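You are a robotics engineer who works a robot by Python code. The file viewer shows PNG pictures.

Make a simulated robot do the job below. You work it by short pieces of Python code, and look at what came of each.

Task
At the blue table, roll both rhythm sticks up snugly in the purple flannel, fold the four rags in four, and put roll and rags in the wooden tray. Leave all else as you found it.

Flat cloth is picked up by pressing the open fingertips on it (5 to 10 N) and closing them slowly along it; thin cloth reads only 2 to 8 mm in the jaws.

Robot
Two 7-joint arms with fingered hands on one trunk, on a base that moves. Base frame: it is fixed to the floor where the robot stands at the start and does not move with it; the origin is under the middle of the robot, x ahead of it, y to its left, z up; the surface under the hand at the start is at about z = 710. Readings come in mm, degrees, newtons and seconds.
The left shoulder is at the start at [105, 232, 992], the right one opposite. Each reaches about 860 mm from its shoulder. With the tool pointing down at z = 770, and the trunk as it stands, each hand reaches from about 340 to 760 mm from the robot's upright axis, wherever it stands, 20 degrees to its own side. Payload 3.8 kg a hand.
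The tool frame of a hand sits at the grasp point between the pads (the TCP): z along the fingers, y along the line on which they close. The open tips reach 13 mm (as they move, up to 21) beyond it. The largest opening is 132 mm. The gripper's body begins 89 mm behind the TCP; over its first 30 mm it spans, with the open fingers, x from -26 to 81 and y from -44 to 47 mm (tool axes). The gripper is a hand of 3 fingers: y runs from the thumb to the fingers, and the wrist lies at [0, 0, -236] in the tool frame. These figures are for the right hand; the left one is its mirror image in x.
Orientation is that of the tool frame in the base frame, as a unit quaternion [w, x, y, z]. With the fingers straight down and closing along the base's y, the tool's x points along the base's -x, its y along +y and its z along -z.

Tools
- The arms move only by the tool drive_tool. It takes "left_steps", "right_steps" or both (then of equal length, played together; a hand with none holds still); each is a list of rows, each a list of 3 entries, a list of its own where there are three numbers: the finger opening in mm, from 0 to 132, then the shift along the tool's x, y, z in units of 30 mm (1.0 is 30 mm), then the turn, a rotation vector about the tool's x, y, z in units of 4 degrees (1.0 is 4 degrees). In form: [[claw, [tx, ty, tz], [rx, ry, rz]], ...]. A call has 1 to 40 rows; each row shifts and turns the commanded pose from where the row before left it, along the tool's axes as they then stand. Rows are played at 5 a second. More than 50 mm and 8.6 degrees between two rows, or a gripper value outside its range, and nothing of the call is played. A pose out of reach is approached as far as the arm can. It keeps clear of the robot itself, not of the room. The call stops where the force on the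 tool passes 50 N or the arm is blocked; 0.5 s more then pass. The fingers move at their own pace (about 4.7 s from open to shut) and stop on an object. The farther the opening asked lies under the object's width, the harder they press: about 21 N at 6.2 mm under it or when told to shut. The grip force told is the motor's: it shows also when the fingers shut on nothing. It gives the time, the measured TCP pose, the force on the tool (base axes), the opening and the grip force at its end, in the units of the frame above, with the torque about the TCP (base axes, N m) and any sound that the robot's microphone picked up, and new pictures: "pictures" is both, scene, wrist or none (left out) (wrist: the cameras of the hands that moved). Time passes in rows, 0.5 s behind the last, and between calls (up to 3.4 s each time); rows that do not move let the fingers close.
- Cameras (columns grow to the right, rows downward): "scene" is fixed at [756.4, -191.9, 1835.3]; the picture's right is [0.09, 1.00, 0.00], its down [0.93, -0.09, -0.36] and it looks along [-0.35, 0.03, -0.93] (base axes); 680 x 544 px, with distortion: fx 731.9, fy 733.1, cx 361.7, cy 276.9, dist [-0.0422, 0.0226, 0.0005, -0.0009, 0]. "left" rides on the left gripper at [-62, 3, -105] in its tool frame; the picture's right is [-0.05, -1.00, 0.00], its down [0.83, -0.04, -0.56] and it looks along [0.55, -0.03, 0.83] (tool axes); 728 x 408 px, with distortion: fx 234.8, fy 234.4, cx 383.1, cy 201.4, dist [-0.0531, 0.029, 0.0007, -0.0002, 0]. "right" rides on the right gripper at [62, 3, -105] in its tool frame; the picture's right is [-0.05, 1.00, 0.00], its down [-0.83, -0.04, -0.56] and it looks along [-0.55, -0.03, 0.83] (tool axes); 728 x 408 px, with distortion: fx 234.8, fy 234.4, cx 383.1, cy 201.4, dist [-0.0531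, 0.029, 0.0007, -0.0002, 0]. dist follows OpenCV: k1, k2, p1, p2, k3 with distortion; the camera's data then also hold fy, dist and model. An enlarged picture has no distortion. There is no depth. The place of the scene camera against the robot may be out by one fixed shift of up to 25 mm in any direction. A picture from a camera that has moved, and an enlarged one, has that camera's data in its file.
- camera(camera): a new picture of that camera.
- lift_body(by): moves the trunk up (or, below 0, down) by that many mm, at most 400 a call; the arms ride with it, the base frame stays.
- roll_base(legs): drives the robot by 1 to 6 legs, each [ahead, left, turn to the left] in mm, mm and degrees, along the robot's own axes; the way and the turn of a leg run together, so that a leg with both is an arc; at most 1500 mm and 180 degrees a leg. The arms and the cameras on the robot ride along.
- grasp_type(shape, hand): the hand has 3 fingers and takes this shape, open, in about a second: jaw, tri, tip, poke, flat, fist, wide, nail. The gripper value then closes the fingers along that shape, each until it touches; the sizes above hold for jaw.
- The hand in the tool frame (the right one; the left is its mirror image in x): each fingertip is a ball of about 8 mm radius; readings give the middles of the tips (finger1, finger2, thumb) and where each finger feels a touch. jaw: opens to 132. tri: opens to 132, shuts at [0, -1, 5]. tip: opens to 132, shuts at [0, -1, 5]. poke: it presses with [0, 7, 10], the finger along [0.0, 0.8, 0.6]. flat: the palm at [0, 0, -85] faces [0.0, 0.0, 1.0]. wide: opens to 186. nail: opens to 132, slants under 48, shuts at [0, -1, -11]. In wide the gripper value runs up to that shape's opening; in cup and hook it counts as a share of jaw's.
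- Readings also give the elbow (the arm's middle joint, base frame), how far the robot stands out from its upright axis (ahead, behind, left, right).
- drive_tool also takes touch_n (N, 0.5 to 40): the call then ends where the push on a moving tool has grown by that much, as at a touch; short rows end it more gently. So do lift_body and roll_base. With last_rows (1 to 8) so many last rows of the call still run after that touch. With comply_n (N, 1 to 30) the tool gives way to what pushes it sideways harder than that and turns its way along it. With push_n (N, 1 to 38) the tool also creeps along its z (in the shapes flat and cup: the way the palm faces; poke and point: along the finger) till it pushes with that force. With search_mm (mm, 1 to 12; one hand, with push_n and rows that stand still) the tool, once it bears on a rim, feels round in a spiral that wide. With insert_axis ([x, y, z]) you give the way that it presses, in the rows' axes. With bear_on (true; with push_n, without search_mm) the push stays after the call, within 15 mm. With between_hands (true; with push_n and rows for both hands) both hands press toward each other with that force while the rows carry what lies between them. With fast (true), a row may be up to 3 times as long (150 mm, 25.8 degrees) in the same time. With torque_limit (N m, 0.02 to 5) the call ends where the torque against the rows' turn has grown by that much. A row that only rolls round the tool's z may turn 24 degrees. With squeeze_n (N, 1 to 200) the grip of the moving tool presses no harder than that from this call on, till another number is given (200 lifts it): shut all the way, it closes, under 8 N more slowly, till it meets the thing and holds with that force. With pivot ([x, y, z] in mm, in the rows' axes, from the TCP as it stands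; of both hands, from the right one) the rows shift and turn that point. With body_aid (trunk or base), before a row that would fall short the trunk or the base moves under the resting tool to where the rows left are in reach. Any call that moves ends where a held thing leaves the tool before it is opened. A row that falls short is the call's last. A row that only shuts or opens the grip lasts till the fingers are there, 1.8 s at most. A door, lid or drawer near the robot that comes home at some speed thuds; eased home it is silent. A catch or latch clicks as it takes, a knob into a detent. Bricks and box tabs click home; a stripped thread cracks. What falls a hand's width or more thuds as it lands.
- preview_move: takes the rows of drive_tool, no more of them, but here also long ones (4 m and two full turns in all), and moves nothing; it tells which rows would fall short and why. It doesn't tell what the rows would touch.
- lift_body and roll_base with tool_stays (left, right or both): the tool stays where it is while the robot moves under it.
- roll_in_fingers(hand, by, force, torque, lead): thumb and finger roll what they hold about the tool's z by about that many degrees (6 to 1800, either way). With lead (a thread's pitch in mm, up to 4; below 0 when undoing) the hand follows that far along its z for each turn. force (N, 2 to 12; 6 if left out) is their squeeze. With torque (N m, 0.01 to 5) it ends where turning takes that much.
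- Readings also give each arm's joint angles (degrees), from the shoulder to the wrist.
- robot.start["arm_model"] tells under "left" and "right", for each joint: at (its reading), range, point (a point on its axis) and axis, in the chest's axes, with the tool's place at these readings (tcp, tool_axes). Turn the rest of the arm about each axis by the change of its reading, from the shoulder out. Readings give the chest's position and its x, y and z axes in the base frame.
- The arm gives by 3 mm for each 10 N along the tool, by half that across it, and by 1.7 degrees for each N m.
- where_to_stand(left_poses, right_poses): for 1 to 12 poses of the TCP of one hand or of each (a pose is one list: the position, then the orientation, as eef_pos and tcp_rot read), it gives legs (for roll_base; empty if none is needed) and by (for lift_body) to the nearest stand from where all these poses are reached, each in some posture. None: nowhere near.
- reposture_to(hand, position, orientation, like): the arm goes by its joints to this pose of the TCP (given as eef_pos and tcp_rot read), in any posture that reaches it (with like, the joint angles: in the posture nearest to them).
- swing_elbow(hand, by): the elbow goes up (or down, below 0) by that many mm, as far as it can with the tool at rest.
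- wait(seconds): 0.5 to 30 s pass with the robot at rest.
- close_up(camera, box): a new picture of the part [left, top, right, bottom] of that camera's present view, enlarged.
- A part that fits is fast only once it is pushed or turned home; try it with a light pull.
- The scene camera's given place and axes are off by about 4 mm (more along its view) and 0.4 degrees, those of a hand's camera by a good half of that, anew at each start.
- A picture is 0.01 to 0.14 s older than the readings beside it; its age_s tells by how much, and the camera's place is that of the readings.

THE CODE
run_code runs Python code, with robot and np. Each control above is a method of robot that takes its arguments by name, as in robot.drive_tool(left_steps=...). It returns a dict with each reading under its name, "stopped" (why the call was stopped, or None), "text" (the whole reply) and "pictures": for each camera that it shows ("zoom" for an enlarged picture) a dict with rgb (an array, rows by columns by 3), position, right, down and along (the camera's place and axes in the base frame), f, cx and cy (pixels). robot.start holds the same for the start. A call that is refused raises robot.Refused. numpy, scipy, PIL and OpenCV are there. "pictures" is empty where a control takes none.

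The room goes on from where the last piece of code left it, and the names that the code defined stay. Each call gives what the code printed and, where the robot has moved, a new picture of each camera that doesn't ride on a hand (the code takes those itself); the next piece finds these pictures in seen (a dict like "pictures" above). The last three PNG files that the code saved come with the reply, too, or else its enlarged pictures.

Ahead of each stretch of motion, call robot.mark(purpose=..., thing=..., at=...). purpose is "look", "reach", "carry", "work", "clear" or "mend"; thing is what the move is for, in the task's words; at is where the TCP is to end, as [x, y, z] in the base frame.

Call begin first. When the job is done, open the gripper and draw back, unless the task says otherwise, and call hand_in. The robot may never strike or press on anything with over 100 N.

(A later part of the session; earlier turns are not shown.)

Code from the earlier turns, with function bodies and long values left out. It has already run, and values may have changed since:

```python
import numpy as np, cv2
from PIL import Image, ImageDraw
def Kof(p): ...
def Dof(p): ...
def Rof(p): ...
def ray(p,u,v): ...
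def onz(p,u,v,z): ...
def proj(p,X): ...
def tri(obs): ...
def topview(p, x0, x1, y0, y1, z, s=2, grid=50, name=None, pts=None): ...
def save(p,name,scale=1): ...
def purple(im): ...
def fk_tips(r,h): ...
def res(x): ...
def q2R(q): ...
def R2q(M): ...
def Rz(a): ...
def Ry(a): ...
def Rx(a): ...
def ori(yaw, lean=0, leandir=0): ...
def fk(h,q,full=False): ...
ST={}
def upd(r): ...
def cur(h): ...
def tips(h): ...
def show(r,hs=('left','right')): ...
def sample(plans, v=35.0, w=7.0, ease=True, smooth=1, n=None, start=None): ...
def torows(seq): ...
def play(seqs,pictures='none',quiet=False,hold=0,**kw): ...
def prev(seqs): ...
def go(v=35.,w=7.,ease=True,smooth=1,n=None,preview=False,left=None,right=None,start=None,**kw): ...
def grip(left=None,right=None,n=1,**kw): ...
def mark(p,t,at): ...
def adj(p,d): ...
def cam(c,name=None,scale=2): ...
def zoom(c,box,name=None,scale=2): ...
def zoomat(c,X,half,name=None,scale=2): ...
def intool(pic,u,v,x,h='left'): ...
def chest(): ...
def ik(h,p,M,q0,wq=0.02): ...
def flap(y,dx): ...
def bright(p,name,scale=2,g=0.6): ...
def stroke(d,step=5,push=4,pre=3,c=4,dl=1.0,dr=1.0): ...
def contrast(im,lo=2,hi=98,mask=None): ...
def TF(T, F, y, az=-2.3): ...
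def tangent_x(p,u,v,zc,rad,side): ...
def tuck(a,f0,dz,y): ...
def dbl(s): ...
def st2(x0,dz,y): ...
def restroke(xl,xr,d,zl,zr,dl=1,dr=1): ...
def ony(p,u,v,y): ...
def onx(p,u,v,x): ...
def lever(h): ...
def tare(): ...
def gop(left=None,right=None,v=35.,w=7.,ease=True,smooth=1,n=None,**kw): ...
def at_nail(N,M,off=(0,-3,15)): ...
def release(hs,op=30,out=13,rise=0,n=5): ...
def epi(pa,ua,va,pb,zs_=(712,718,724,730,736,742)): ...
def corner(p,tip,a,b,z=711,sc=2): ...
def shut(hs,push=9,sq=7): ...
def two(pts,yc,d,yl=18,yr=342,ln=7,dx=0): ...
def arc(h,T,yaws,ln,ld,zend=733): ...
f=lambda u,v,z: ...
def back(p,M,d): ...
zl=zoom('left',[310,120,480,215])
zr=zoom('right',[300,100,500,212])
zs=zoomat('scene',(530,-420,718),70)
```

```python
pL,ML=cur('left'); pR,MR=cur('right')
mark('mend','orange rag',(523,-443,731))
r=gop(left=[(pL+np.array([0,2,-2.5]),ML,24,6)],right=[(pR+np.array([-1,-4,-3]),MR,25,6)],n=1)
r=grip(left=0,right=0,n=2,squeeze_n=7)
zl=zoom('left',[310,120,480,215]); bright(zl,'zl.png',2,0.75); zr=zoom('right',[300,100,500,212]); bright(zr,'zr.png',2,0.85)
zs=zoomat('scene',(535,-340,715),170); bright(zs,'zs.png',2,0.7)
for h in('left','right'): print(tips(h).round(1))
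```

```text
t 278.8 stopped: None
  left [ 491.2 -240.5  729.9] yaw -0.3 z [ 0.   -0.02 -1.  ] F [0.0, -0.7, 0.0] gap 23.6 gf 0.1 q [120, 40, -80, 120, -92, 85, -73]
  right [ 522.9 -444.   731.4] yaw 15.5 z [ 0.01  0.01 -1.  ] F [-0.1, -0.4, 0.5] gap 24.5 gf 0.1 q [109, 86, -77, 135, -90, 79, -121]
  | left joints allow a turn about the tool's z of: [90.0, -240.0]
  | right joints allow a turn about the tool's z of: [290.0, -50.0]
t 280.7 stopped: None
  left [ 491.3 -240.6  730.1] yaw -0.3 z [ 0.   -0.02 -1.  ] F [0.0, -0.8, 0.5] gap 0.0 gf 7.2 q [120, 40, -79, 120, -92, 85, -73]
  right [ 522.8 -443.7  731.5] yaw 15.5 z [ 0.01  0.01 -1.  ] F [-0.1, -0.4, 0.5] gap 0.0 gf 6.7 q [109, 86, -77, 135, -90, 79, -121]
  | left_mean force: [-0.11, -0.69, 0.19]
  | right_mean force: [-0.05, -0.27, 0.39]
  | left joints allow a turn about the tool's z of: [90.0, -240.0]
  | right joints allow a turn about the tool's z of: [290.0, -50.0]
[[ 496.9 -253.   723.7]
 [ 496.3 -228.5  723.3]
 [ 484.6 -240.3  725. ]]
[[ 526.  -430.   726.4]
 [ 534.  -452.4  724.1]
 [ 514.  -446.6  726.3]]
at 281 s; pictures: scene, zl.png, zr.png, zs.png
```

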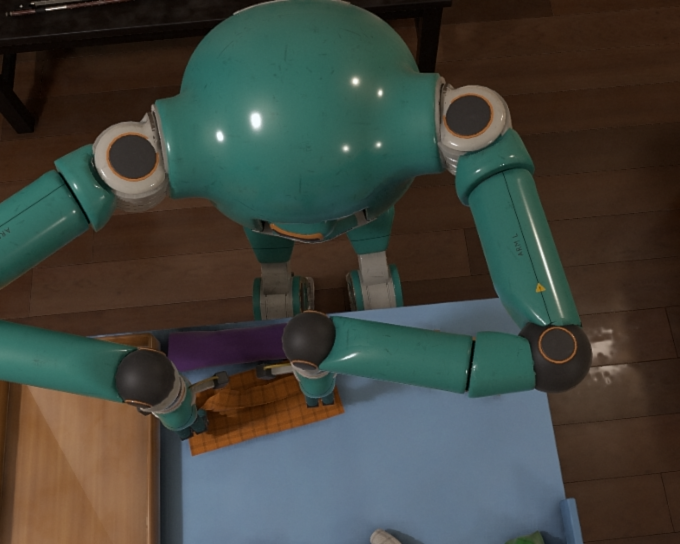

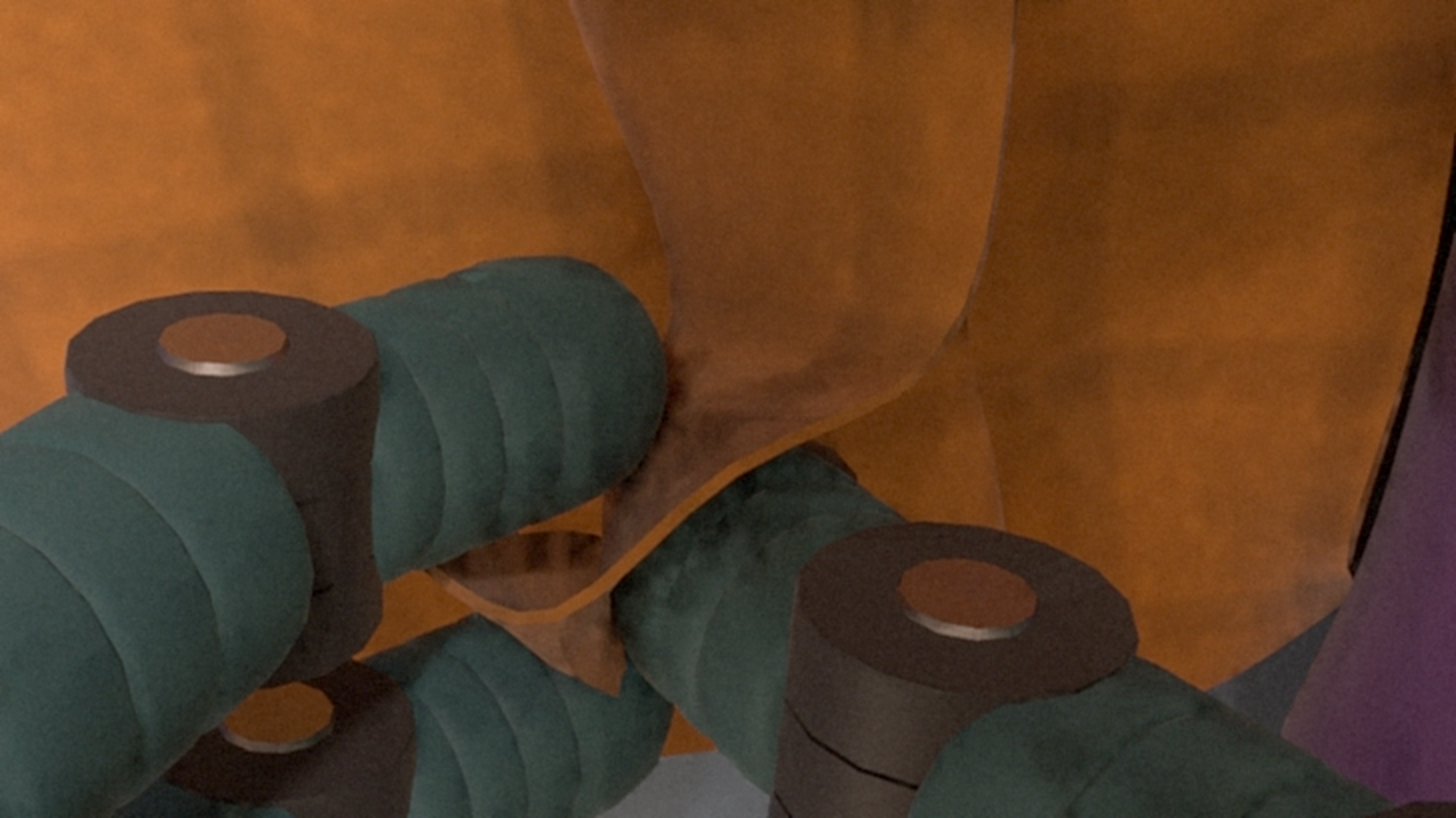

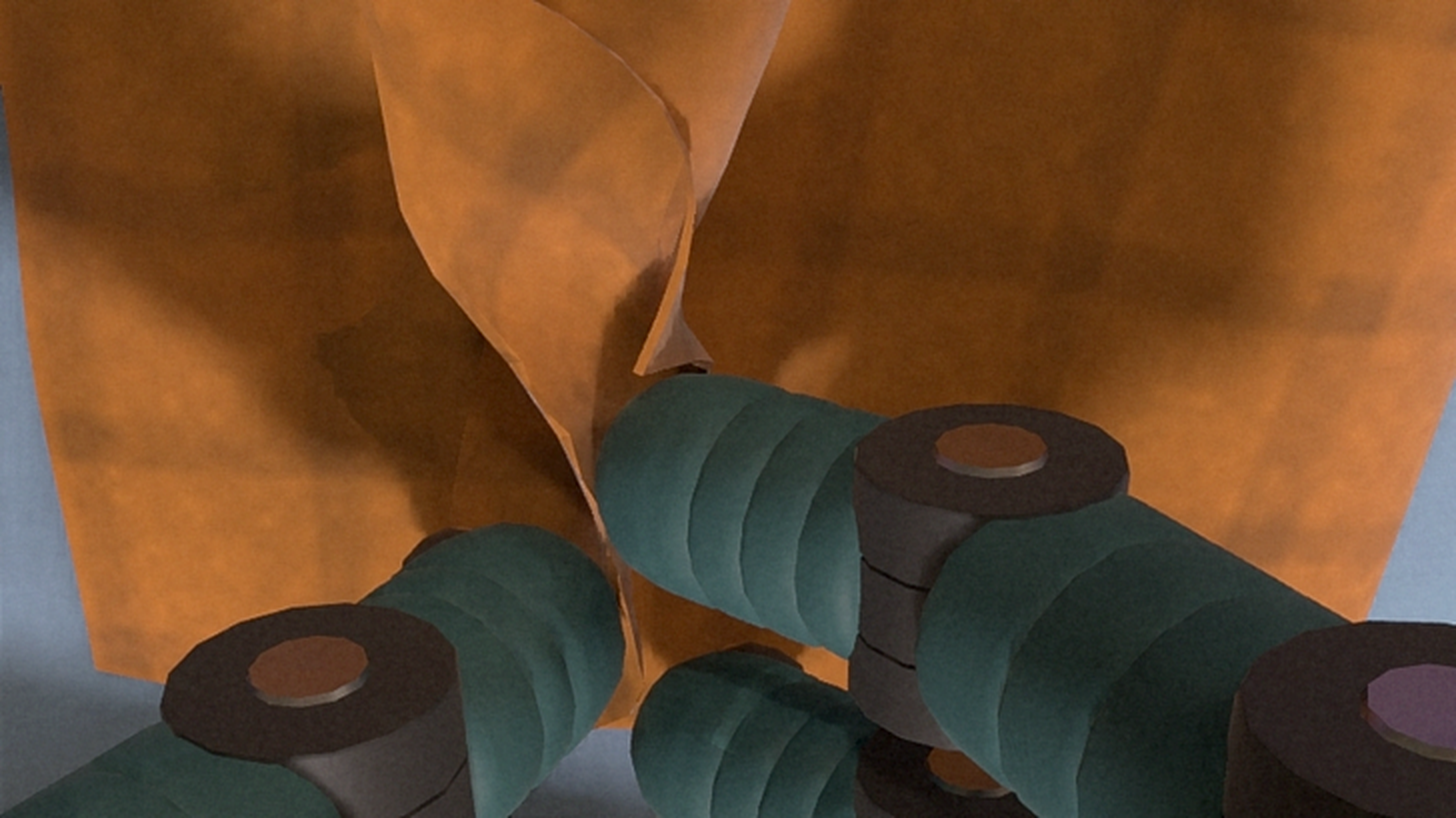

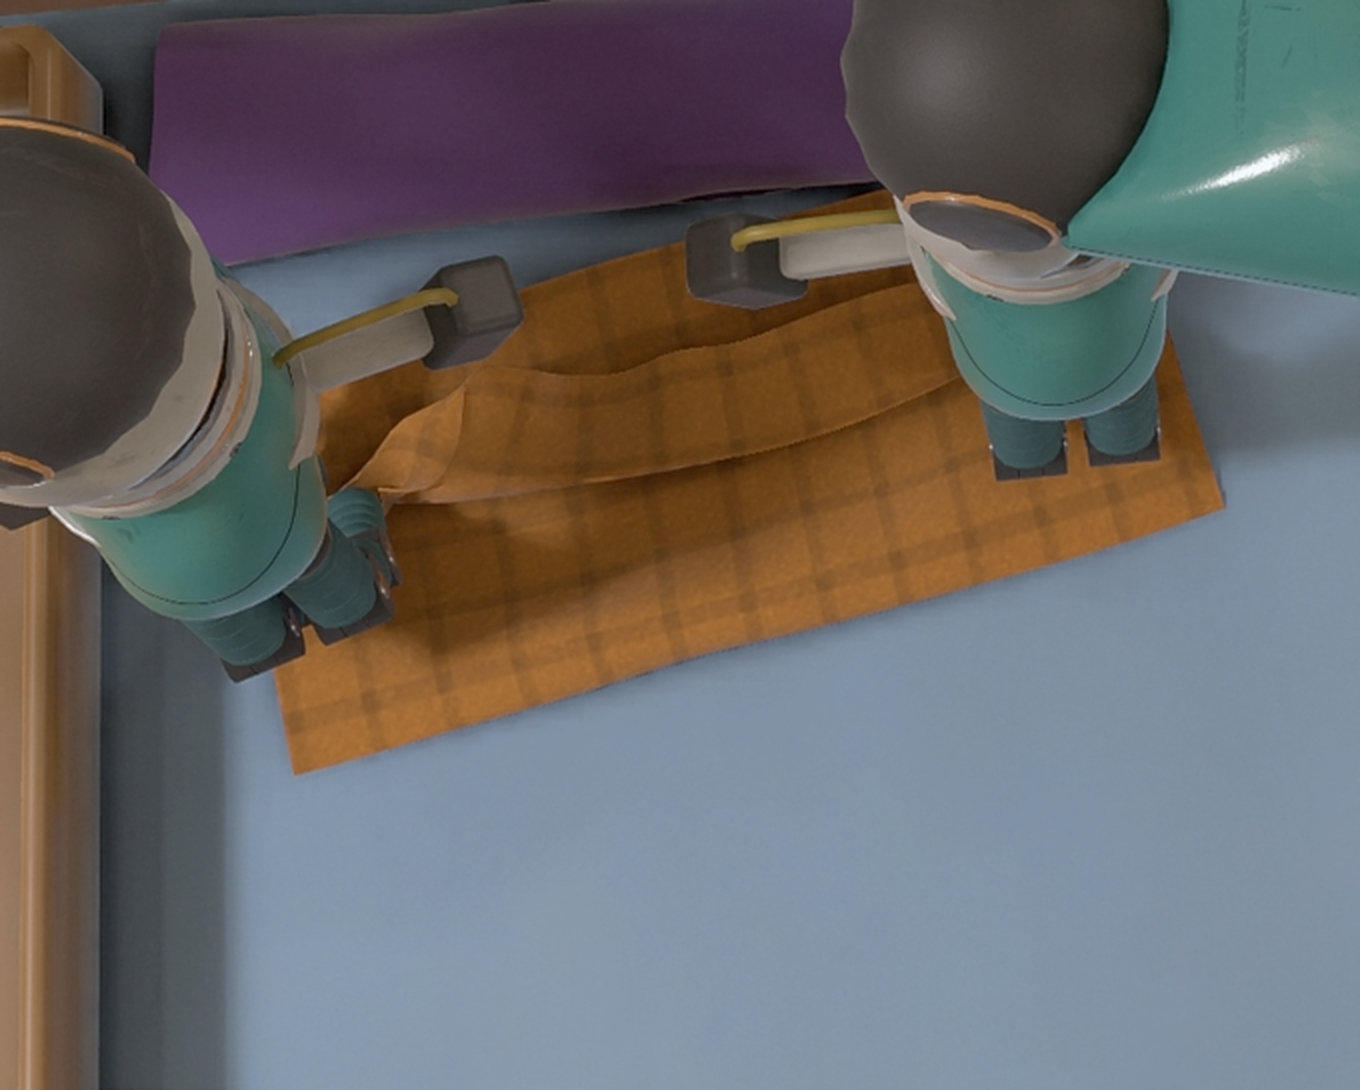

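```python
mark('mend','orange rag',(640,-238,814))
r=gop(left=[((512,-239,770),ori(0,1,270),0,16),((575,-238,805),ori(0,2,270),0,20),((640,-238,814),ori(0,3,270),0,16)],
      right=[((540,-447,771),ori(370,1,90),0,16),((592,-451,806),ori(364,2,90),0,20),((648.5,-453,815),ori(360,3,90),0,16)])
zs=zoomat('scene',(570,-340,730),190); bright(zs,'zs.png',2,0.7); pl=cam('left','l.png'); pr=cam('right','r.png')
```

```text
t 283.6 stopped: None
  left [ 640.4 -237.7  813.9] yaw 0.2 z [ 0.   -0.05 -1.  ] F [-0.3, -1.0, -0.4] gap 0.0 gf 7.2 q [125, 41, -73, 90, -83, 92, -102]
  right [ 648.6 -452.   814.4] yaw 0.3 z [-0.    0.05 -1.  ] F [-0.3, -0.3, 0.4] gap 0.0 gf 7.5 q [118, 78, -73, 105, -79, 89, -126]
  | left joints allow a turn about the tool's z of: [70.0, -280.0]
  | right joints allow a turn about the tool's z of: [300.0, -40.0]
at 284 s; pictures: scene, zs.png, l.png, r.png
```

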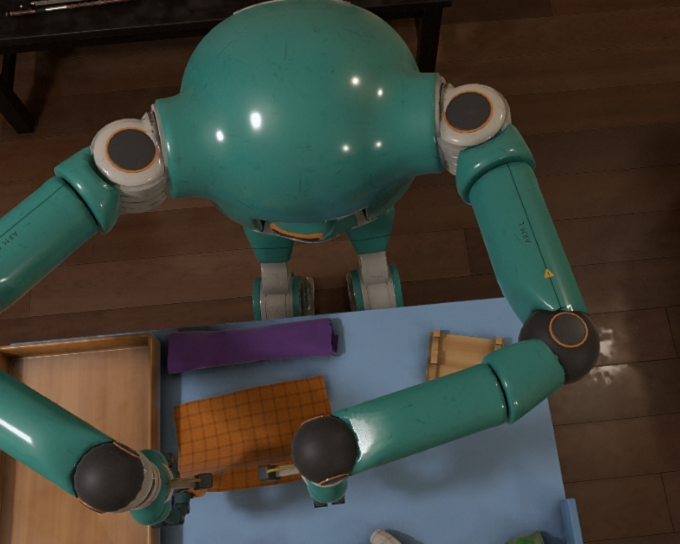

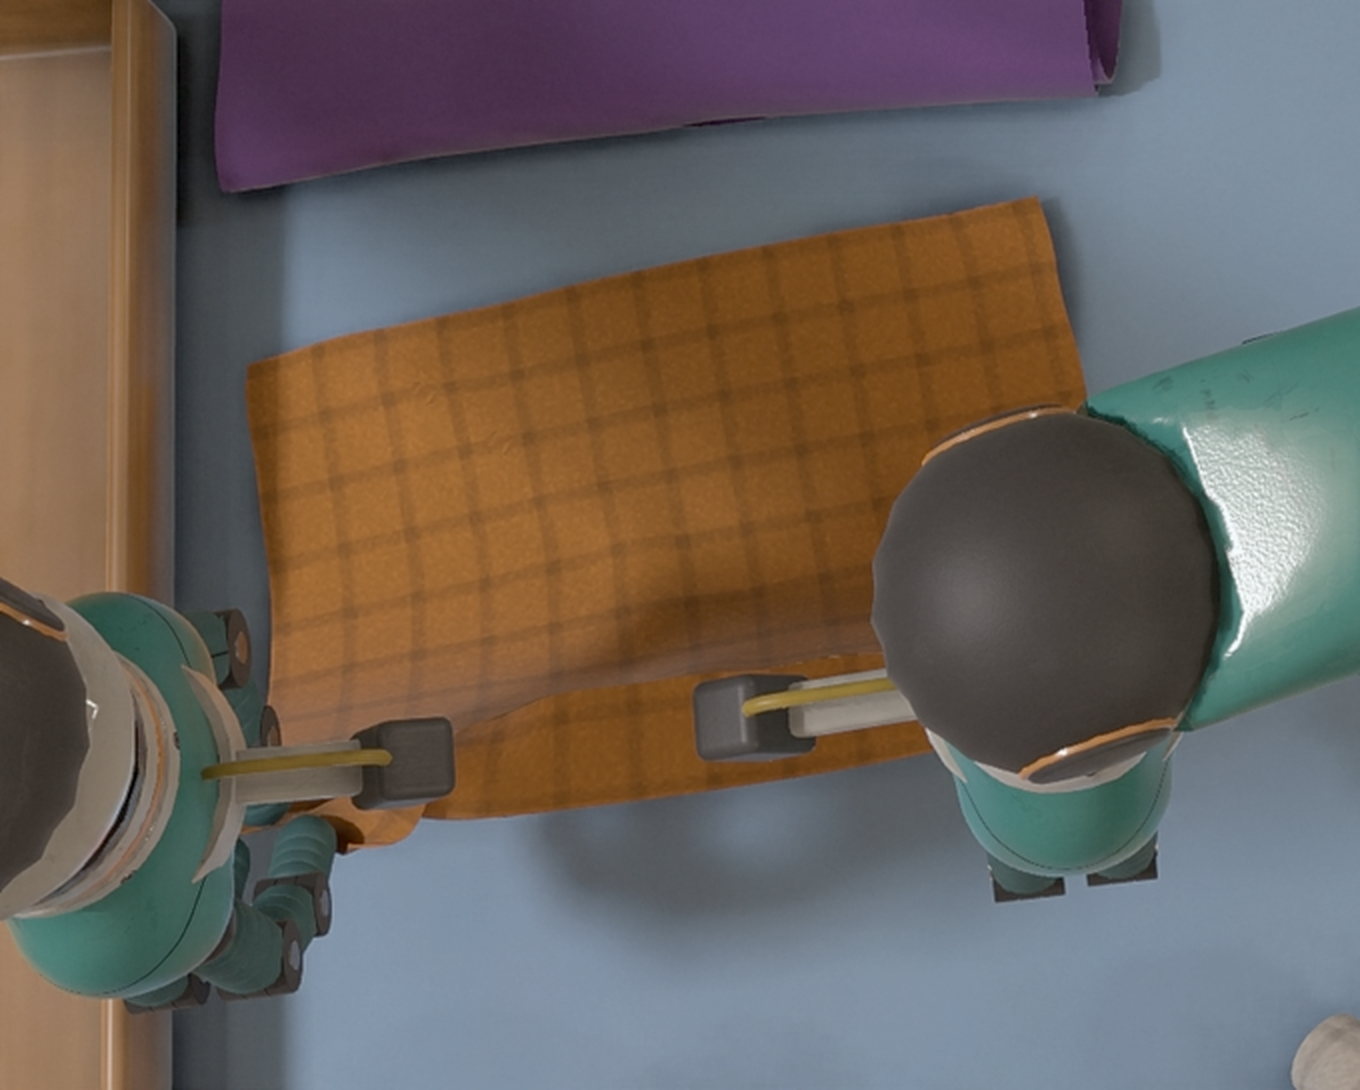

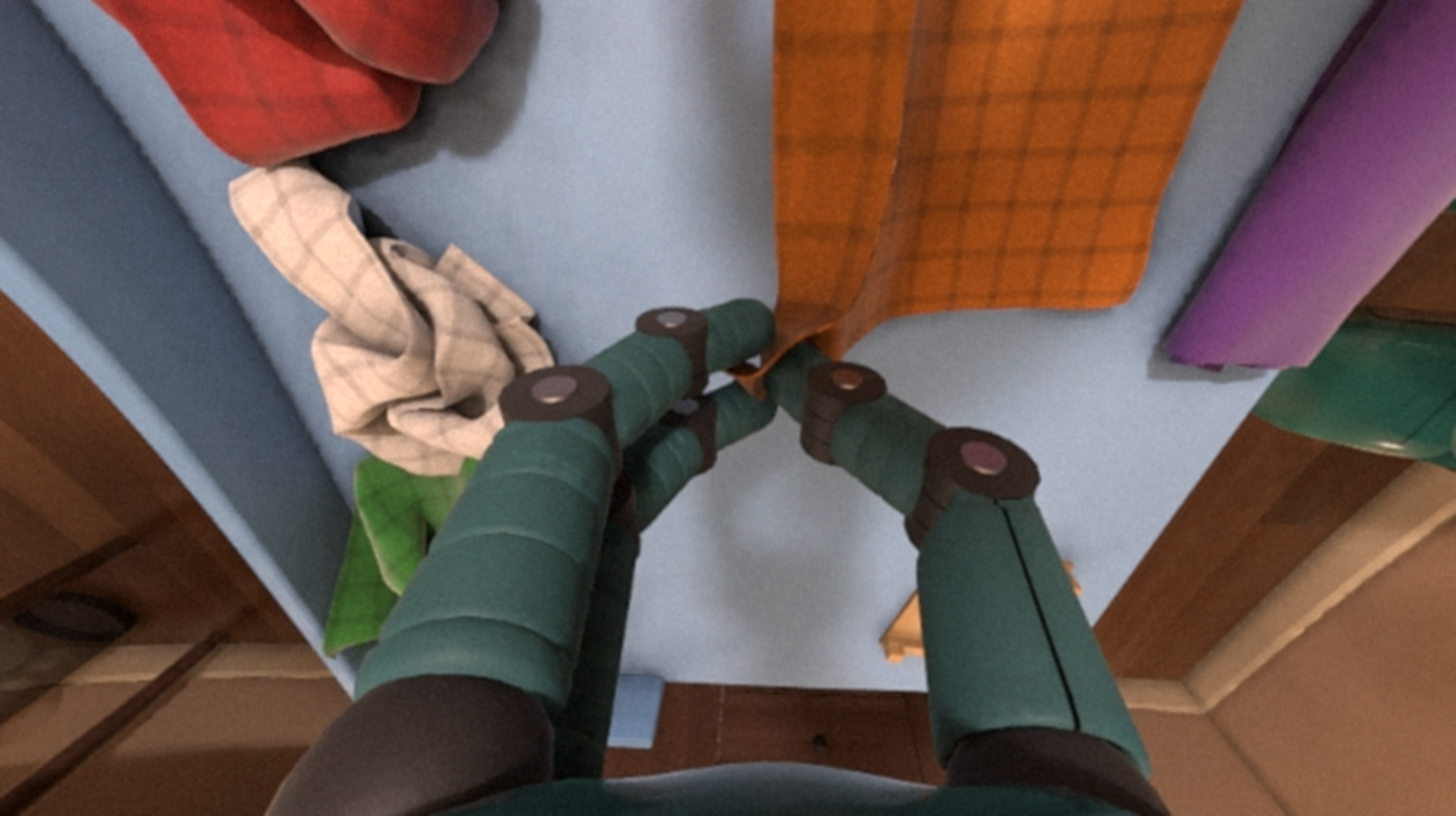

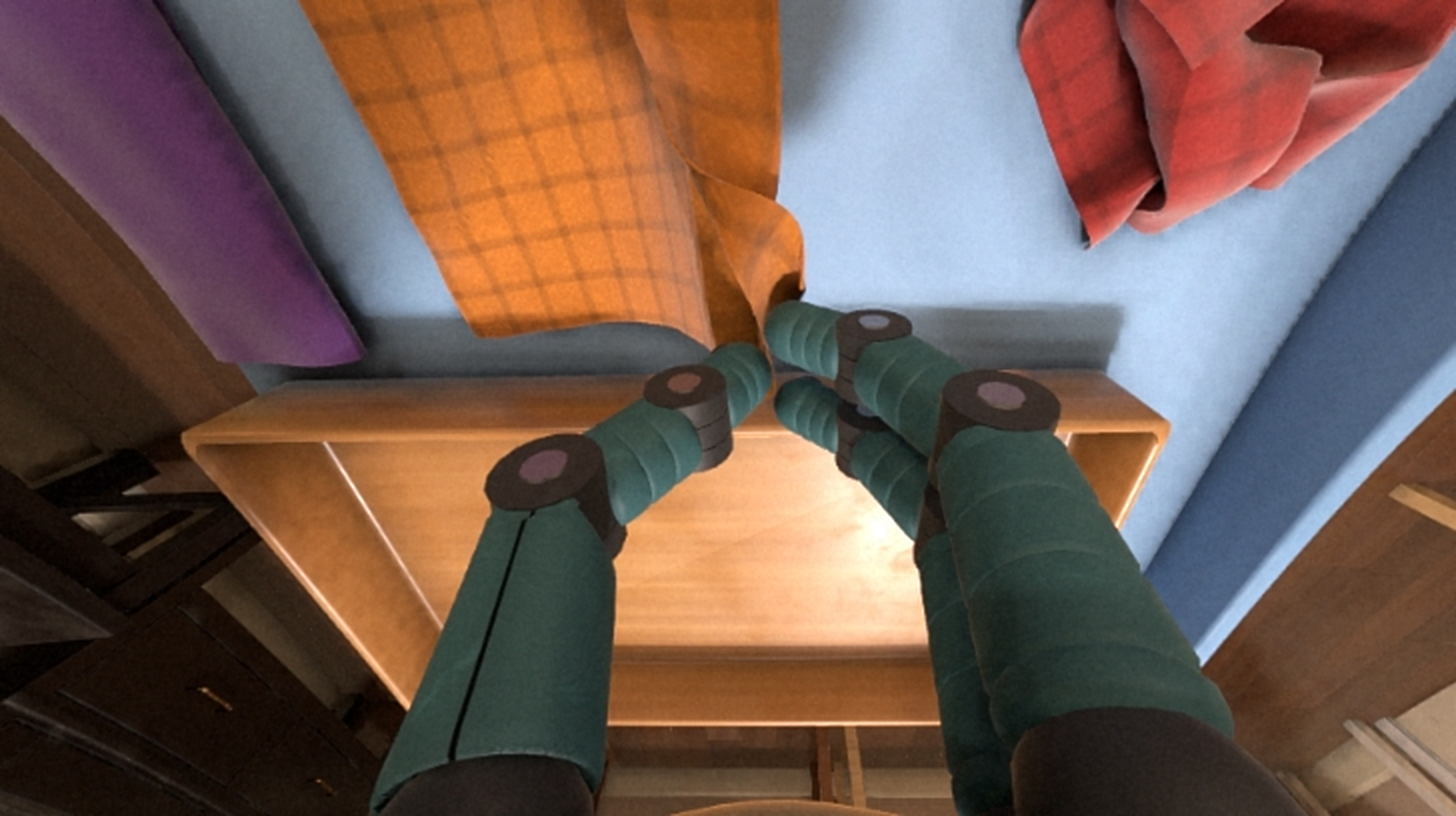

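```python
for nm,px in dict(nl=(1037,197),nr=(247,365)).items(): print(nm,onz(zs,px[0]/2,px[1]/2,710).round(1))
print('L',onz(pl,1130/2,303/2,710).round(1),'R',onz(pr,478/2,337/2,711).round(1))
pL,ML=cur('left'); pR,MR=cur('right')
mark('mend','orange rag',pL+np.array([0,5,0]))
r=gop(left=[(pL+np.array([0,5,0]),ML,0,3)],right=[(pR+np.array([0,-3,0]),MR,0,3)],n=2)
zs=zoomat('scene',(570,-340,730),190); bright(zs,'zs.png',2,0.7); pl=cam('left','l.png'); pr=cam('right','r.png')
```

```text
nl [ 476.2 -233.7  710. ]
nr [ 501.8 -467.2  710. ]
L [ 468.  -233.5  710. ] R [ 506.3 -476.9  711. ]
t 284.2 stopped: None
  left [ 640.4 -233.5  813.6] yaw 0.2 z [ 0.   -0.05 -1.  ] F [0.0, -2.6, -0.2] gap 0.0 gf 6.9 q [125, 42, -73, 91, -83, 92, -102]
  right [ 648.6 -453.9  814.6] yaw 0.3 z [ 0.    0.05 -1.  ] F [-0.3, 1.7, 0.2] gap 0.0 gf 7.0 q [118, 79, -73, 105, -79, 89, -126]
  | left joints allow a turn about the tool's z of: [70.0, -280.0]
  | right joints allow a turn about the tool's z of: [300.0, -40.0]
at 284 s; pictures: scene, zs.png, l.png, r.png
```

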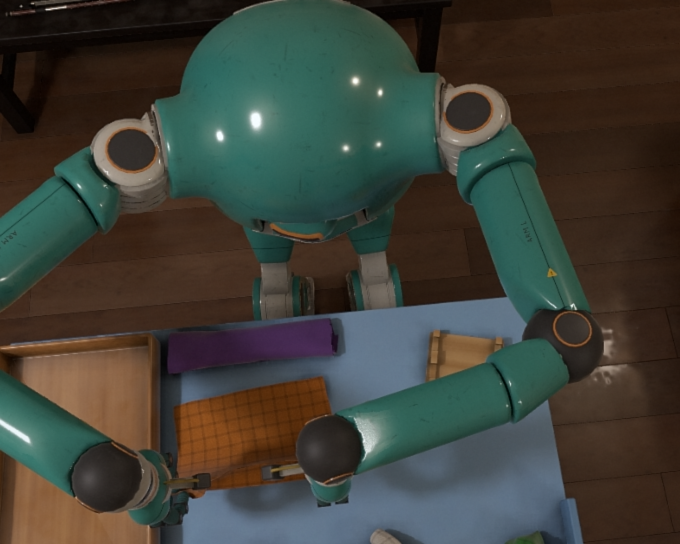

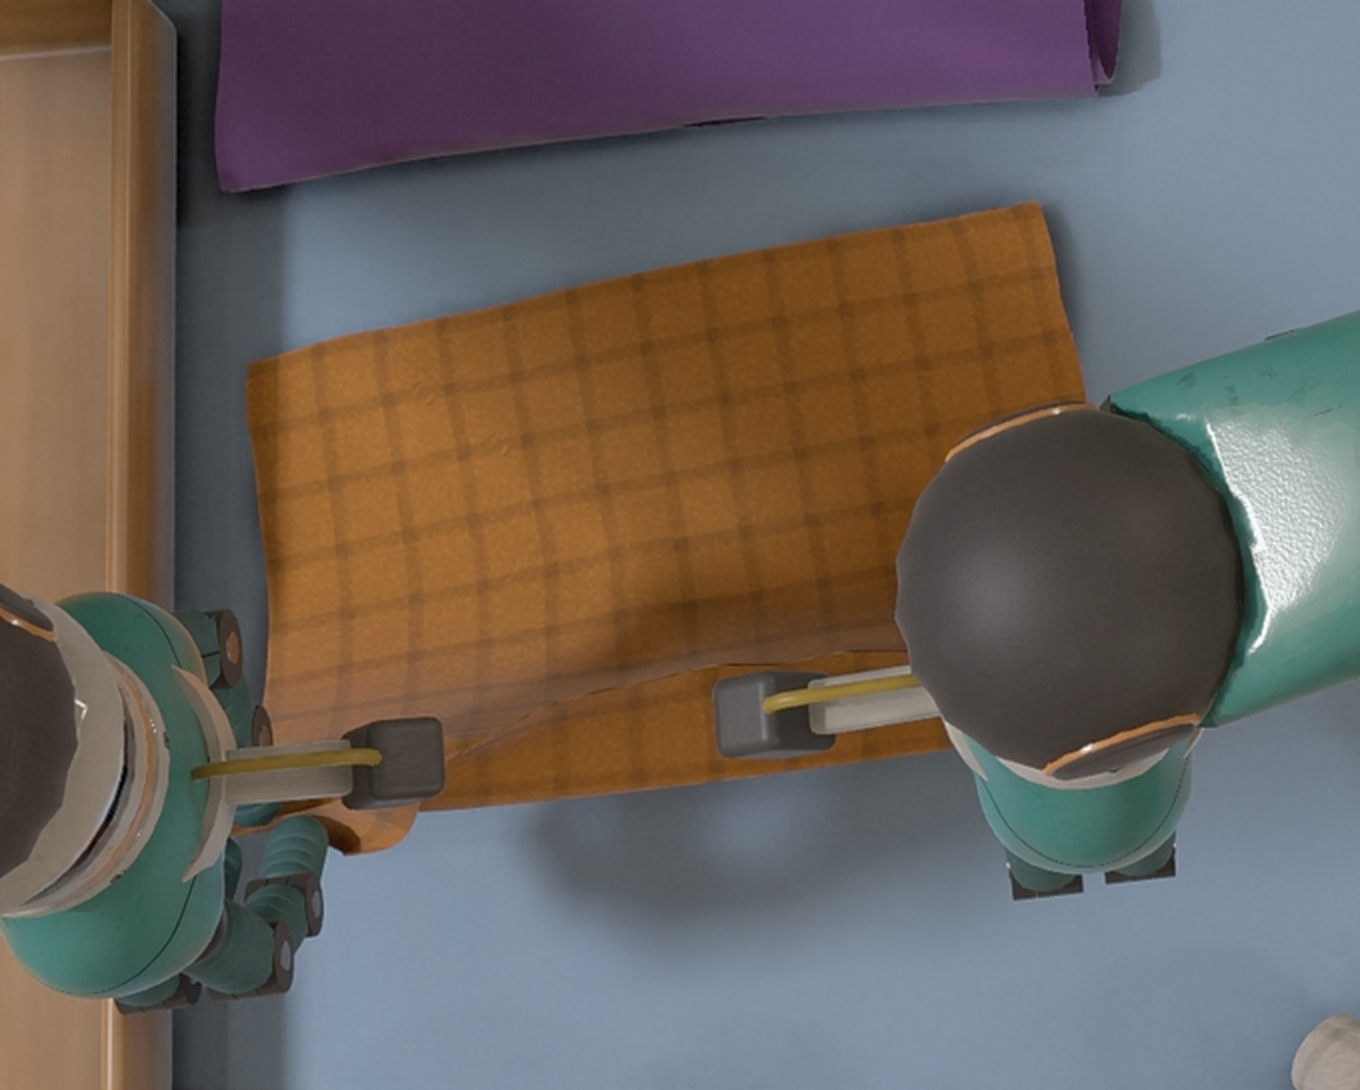

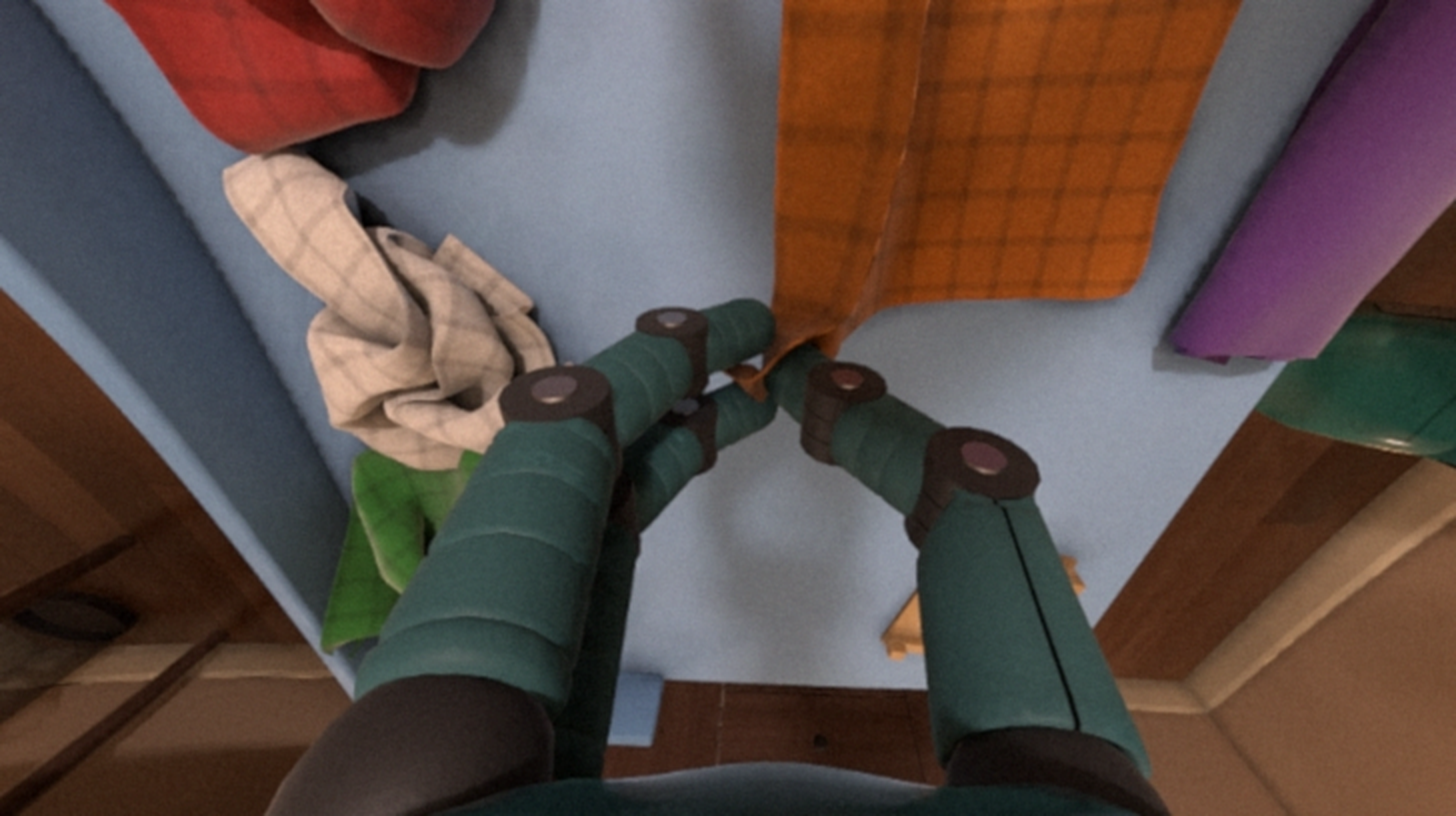

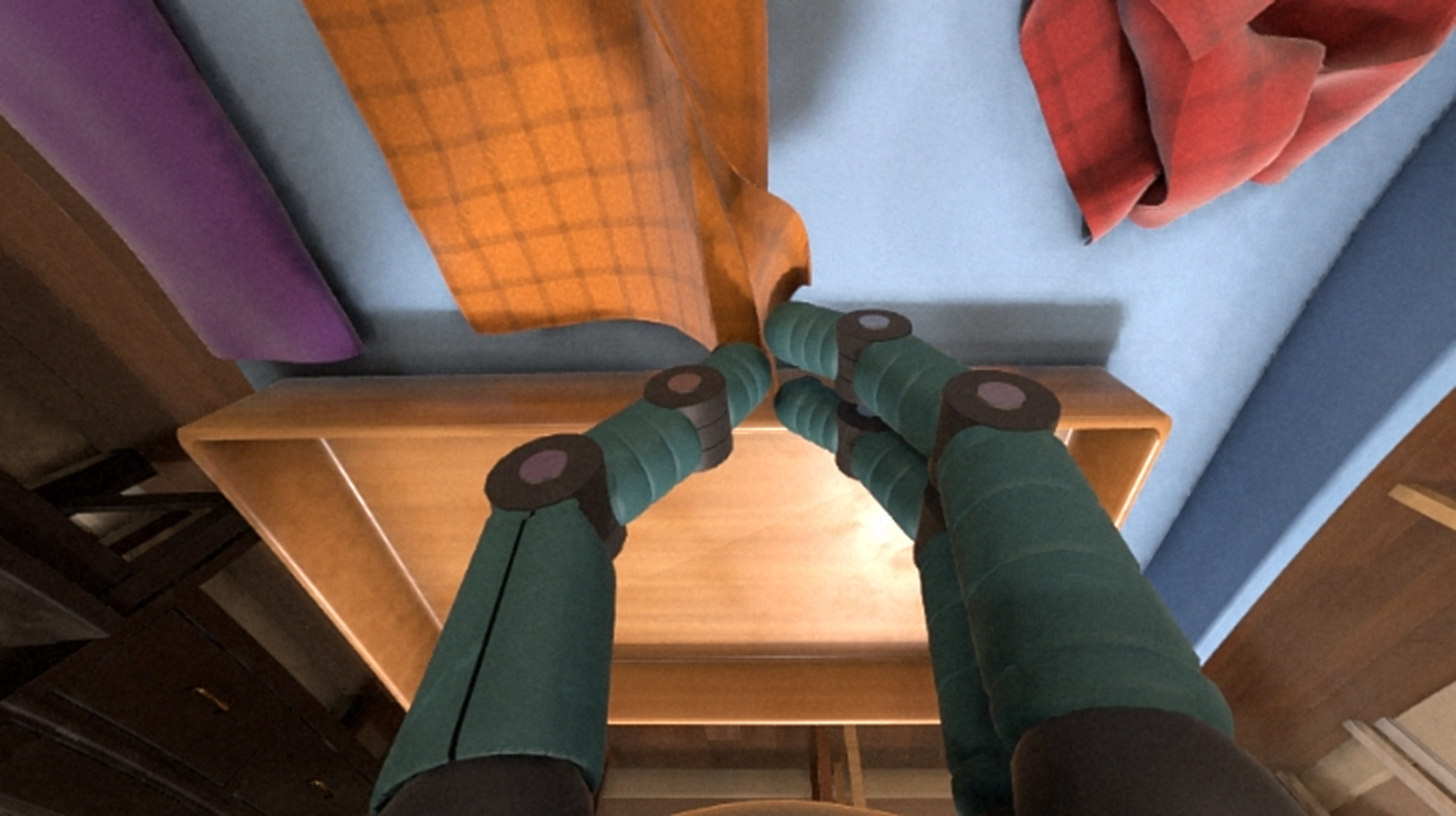

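```python
ax=np.array([np.cos(np.radians(6.3)),np.sin(np.radians(6.3))]); ay=np.array([-ax[1],ax[0]])
OFF={'left':np.array([-0.5,-4]),'right':np.array([8,-11])}
def foldpath(cL,cR,ax,pts,ins,yaws,leans=(2,0)):
    ay=np.array([-ax[1],ax[0]]); out={}
    for h,c,sg,i,yw,ln,ld,z0 in (('left',cL,-1,ins[0],yaws[0],leans[0],270,714),('right',cR,1,ins[1],yaws[1],leans[1],90,715)):
        out[h]=[((*(np.array(c)+ax*x+sg*ay*i+OFF[h]),z0+hh),ori(yw,ln,ld),0,v) for x,hh,v in pts]
    return out
cL=(475,-234); cR=(500.5,-466.5)
P=foldpath(cL,cR,ax,[(128,86,14),(86,52,16),(58,29,14),(44,21,8)],(11,12),(6,366))
print(P['left'][-1][0],P['right'][-1][0])
mark('work','orange rag',P['left'][-1][0])
r=gop(**P)
zs=zoomat('scene',(550,-345,715),170); bright(zs,'zs.png',2,0.7); pl=cam('left','l.png'); pr=cam('right','r.png')
```

```text
(np.float64(519.4413594620294), np.float64(-244.105260822001), 735) (np.float64(550.9174703069353), np.float64(-460.74415884653183), 736)
t 286.9 stopped: None
  left [ 519.1 -244.   735.4] yaw 5.8 z [-0.   -0.04 -1.  ] F [0.0, -2.5, -0.3] gap 0.0 gf 7.0 q [119, 41, -78, 116, -91, 84, -73]
  right [ 550.1 -461.8  736. ] yaw 5.9 z [-0.01  0.01 -1.  ] F [-0.2, 1.7, 0.7] gap 0.0 gf 7.5 q [108, 87, -76, 128, -88, 80, -119]
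  | left joints allow a turn about the tool's z of: [90.0, -240.0]
  | right joints allow a turn about the tool's z of: [290.0, -50.0]
at 287 s; pictures: scene, zs.png, l.png, r.png
```

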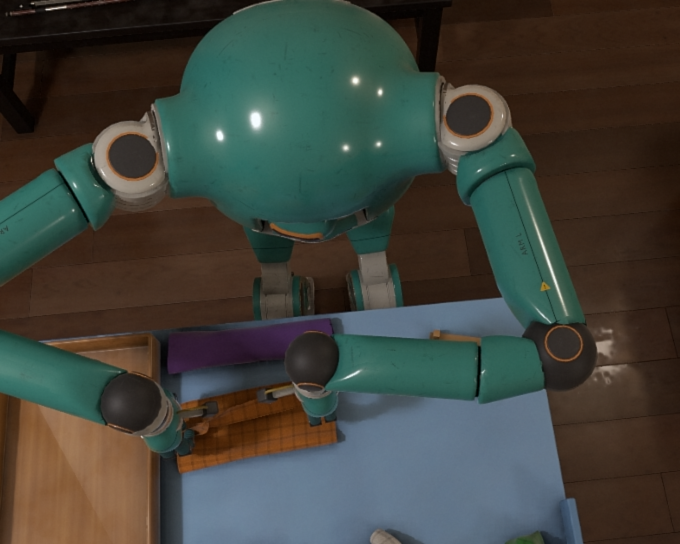

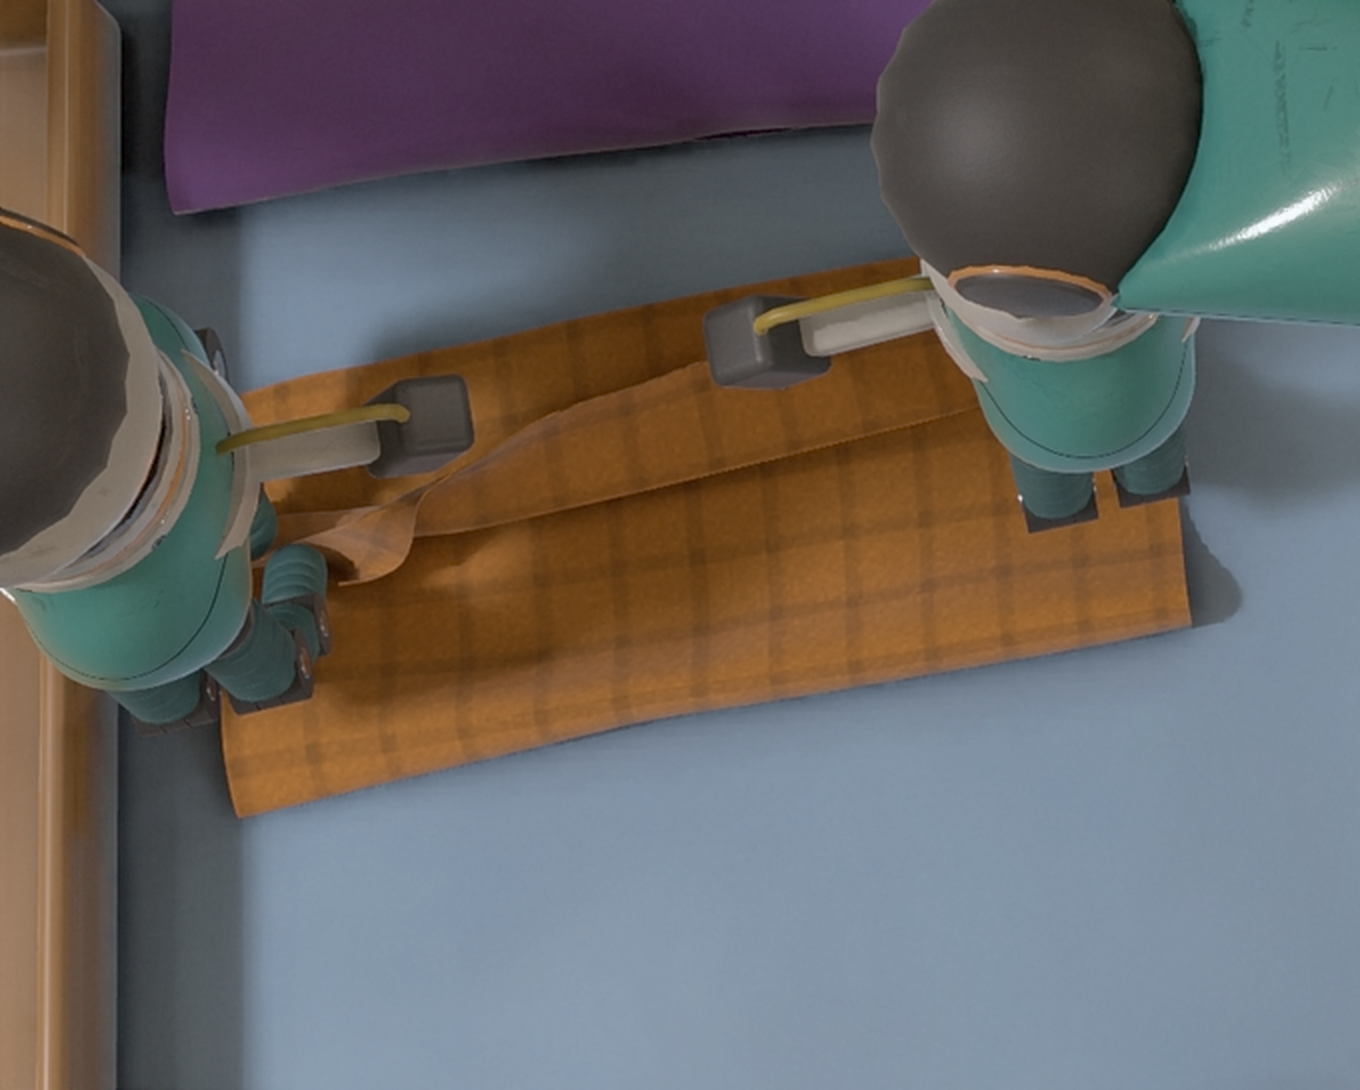

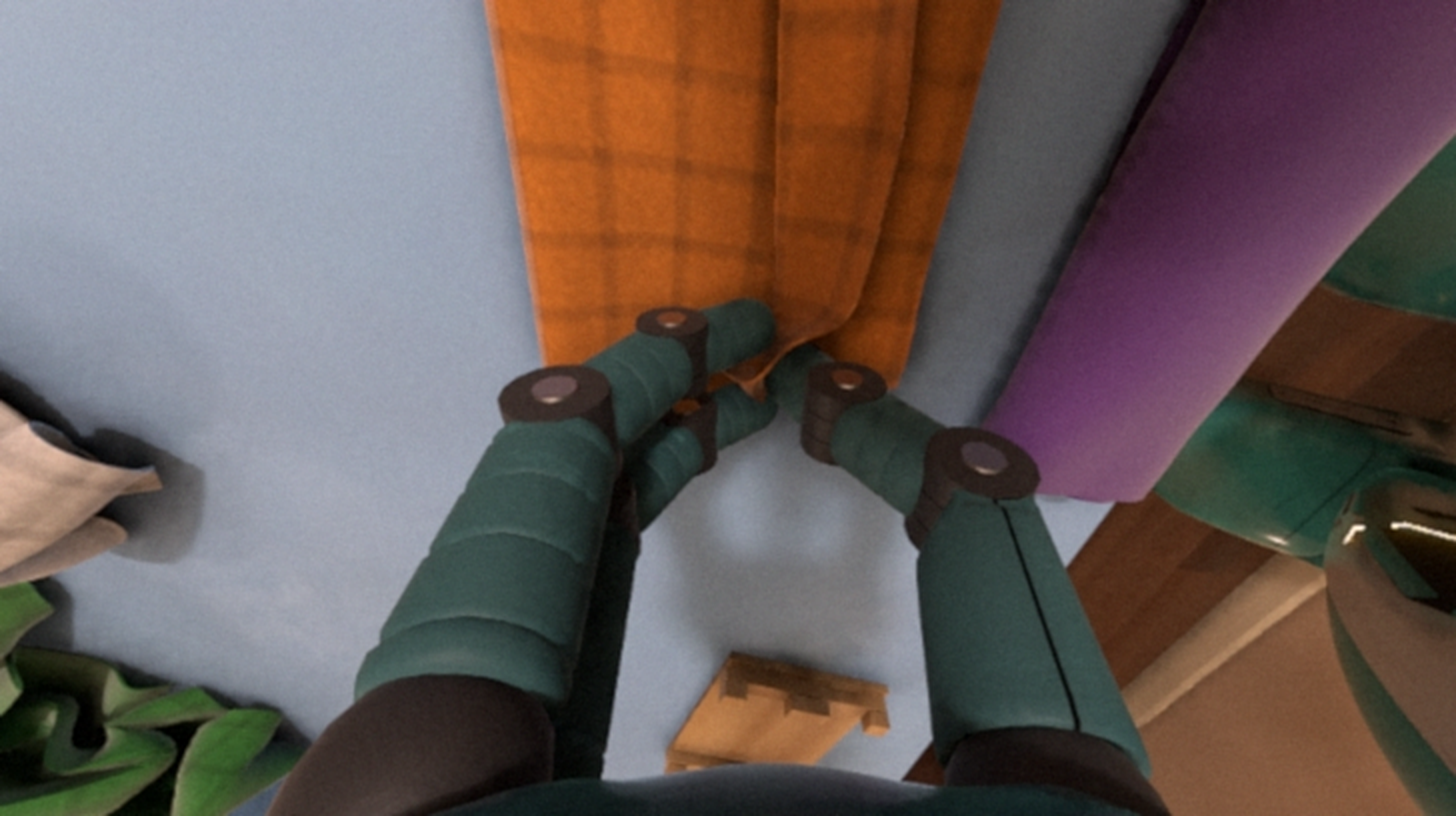

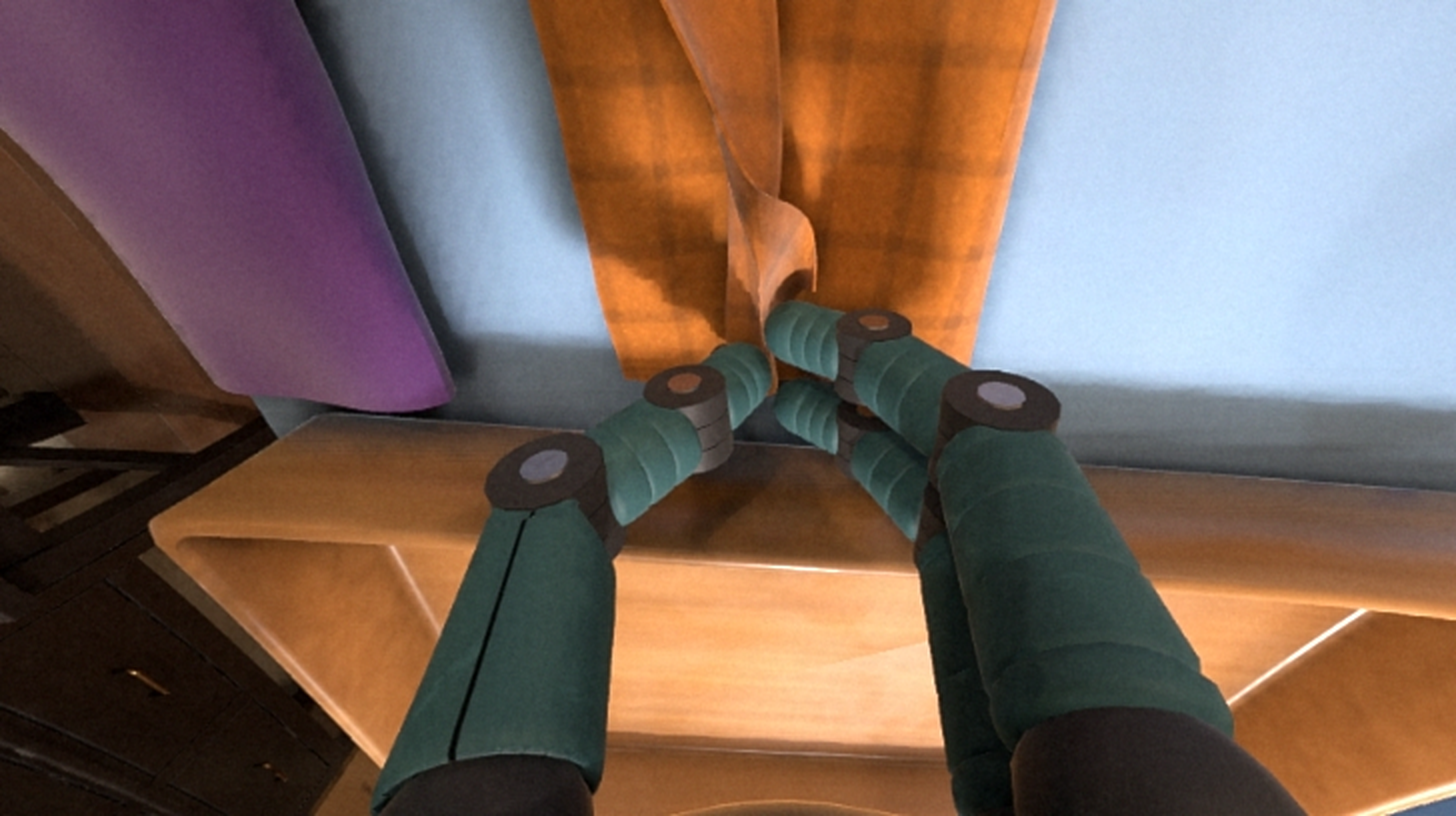

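```python
for nm,px,z in (('farL',(1190,625),716),('farM',(700,713),716),('farR',(240,818),716),('nearM',(620,311),710),('nearL',(900,261),710),('nearR',(260,388),710),('crestM',(720,470),730),('freeM',(690,365),728)):
    q=onz(zs,px[0]/2,px[1]/2,z); print(nm,q.round(1),'x\'',round((q[:2]-np.array(cL))@ax,1))
zl=zoom('left',[230,0,530,168]); bright(zl,'zl.png',2,0.8); zr=zoom('right',[260,40,540,197]); bright(zr,'zr.png',2,0.9)
z2=zoomat('scene',(550,-350,715),75); 
im=z2['rgb'].astype(float).mean(2); im=np.clip((im/cv2.GaussianBlur(im,(0,0),25)-0.75)/0.5,0,1); Image.fromarray((im*255).astype(np.uint8)).resize((1360,1088),Image.LANCZOS).save('zs.png')
```

```text
farL [ 583.  -220.1  716. ] x' 108.9
farM [ 591.8 -343.2  716. ] x' 104.1
farR [ 605.3 -457.3  716. ] x' 105.0
nearM [ 487.3 -359.2  710. ] x' -1.5
nearL [ 481.8 -286.5  710. ] x' 1.0
nearR [ 497.6 -452.1  710. ] x' -1.4
crestM [ 534.8 -333.2  730. ] x' 48.5
freeM [ 507.1 -339.6  728. ] x' 20.4
at 287 s; pictures: zl.png, zr.png, zs.png
```

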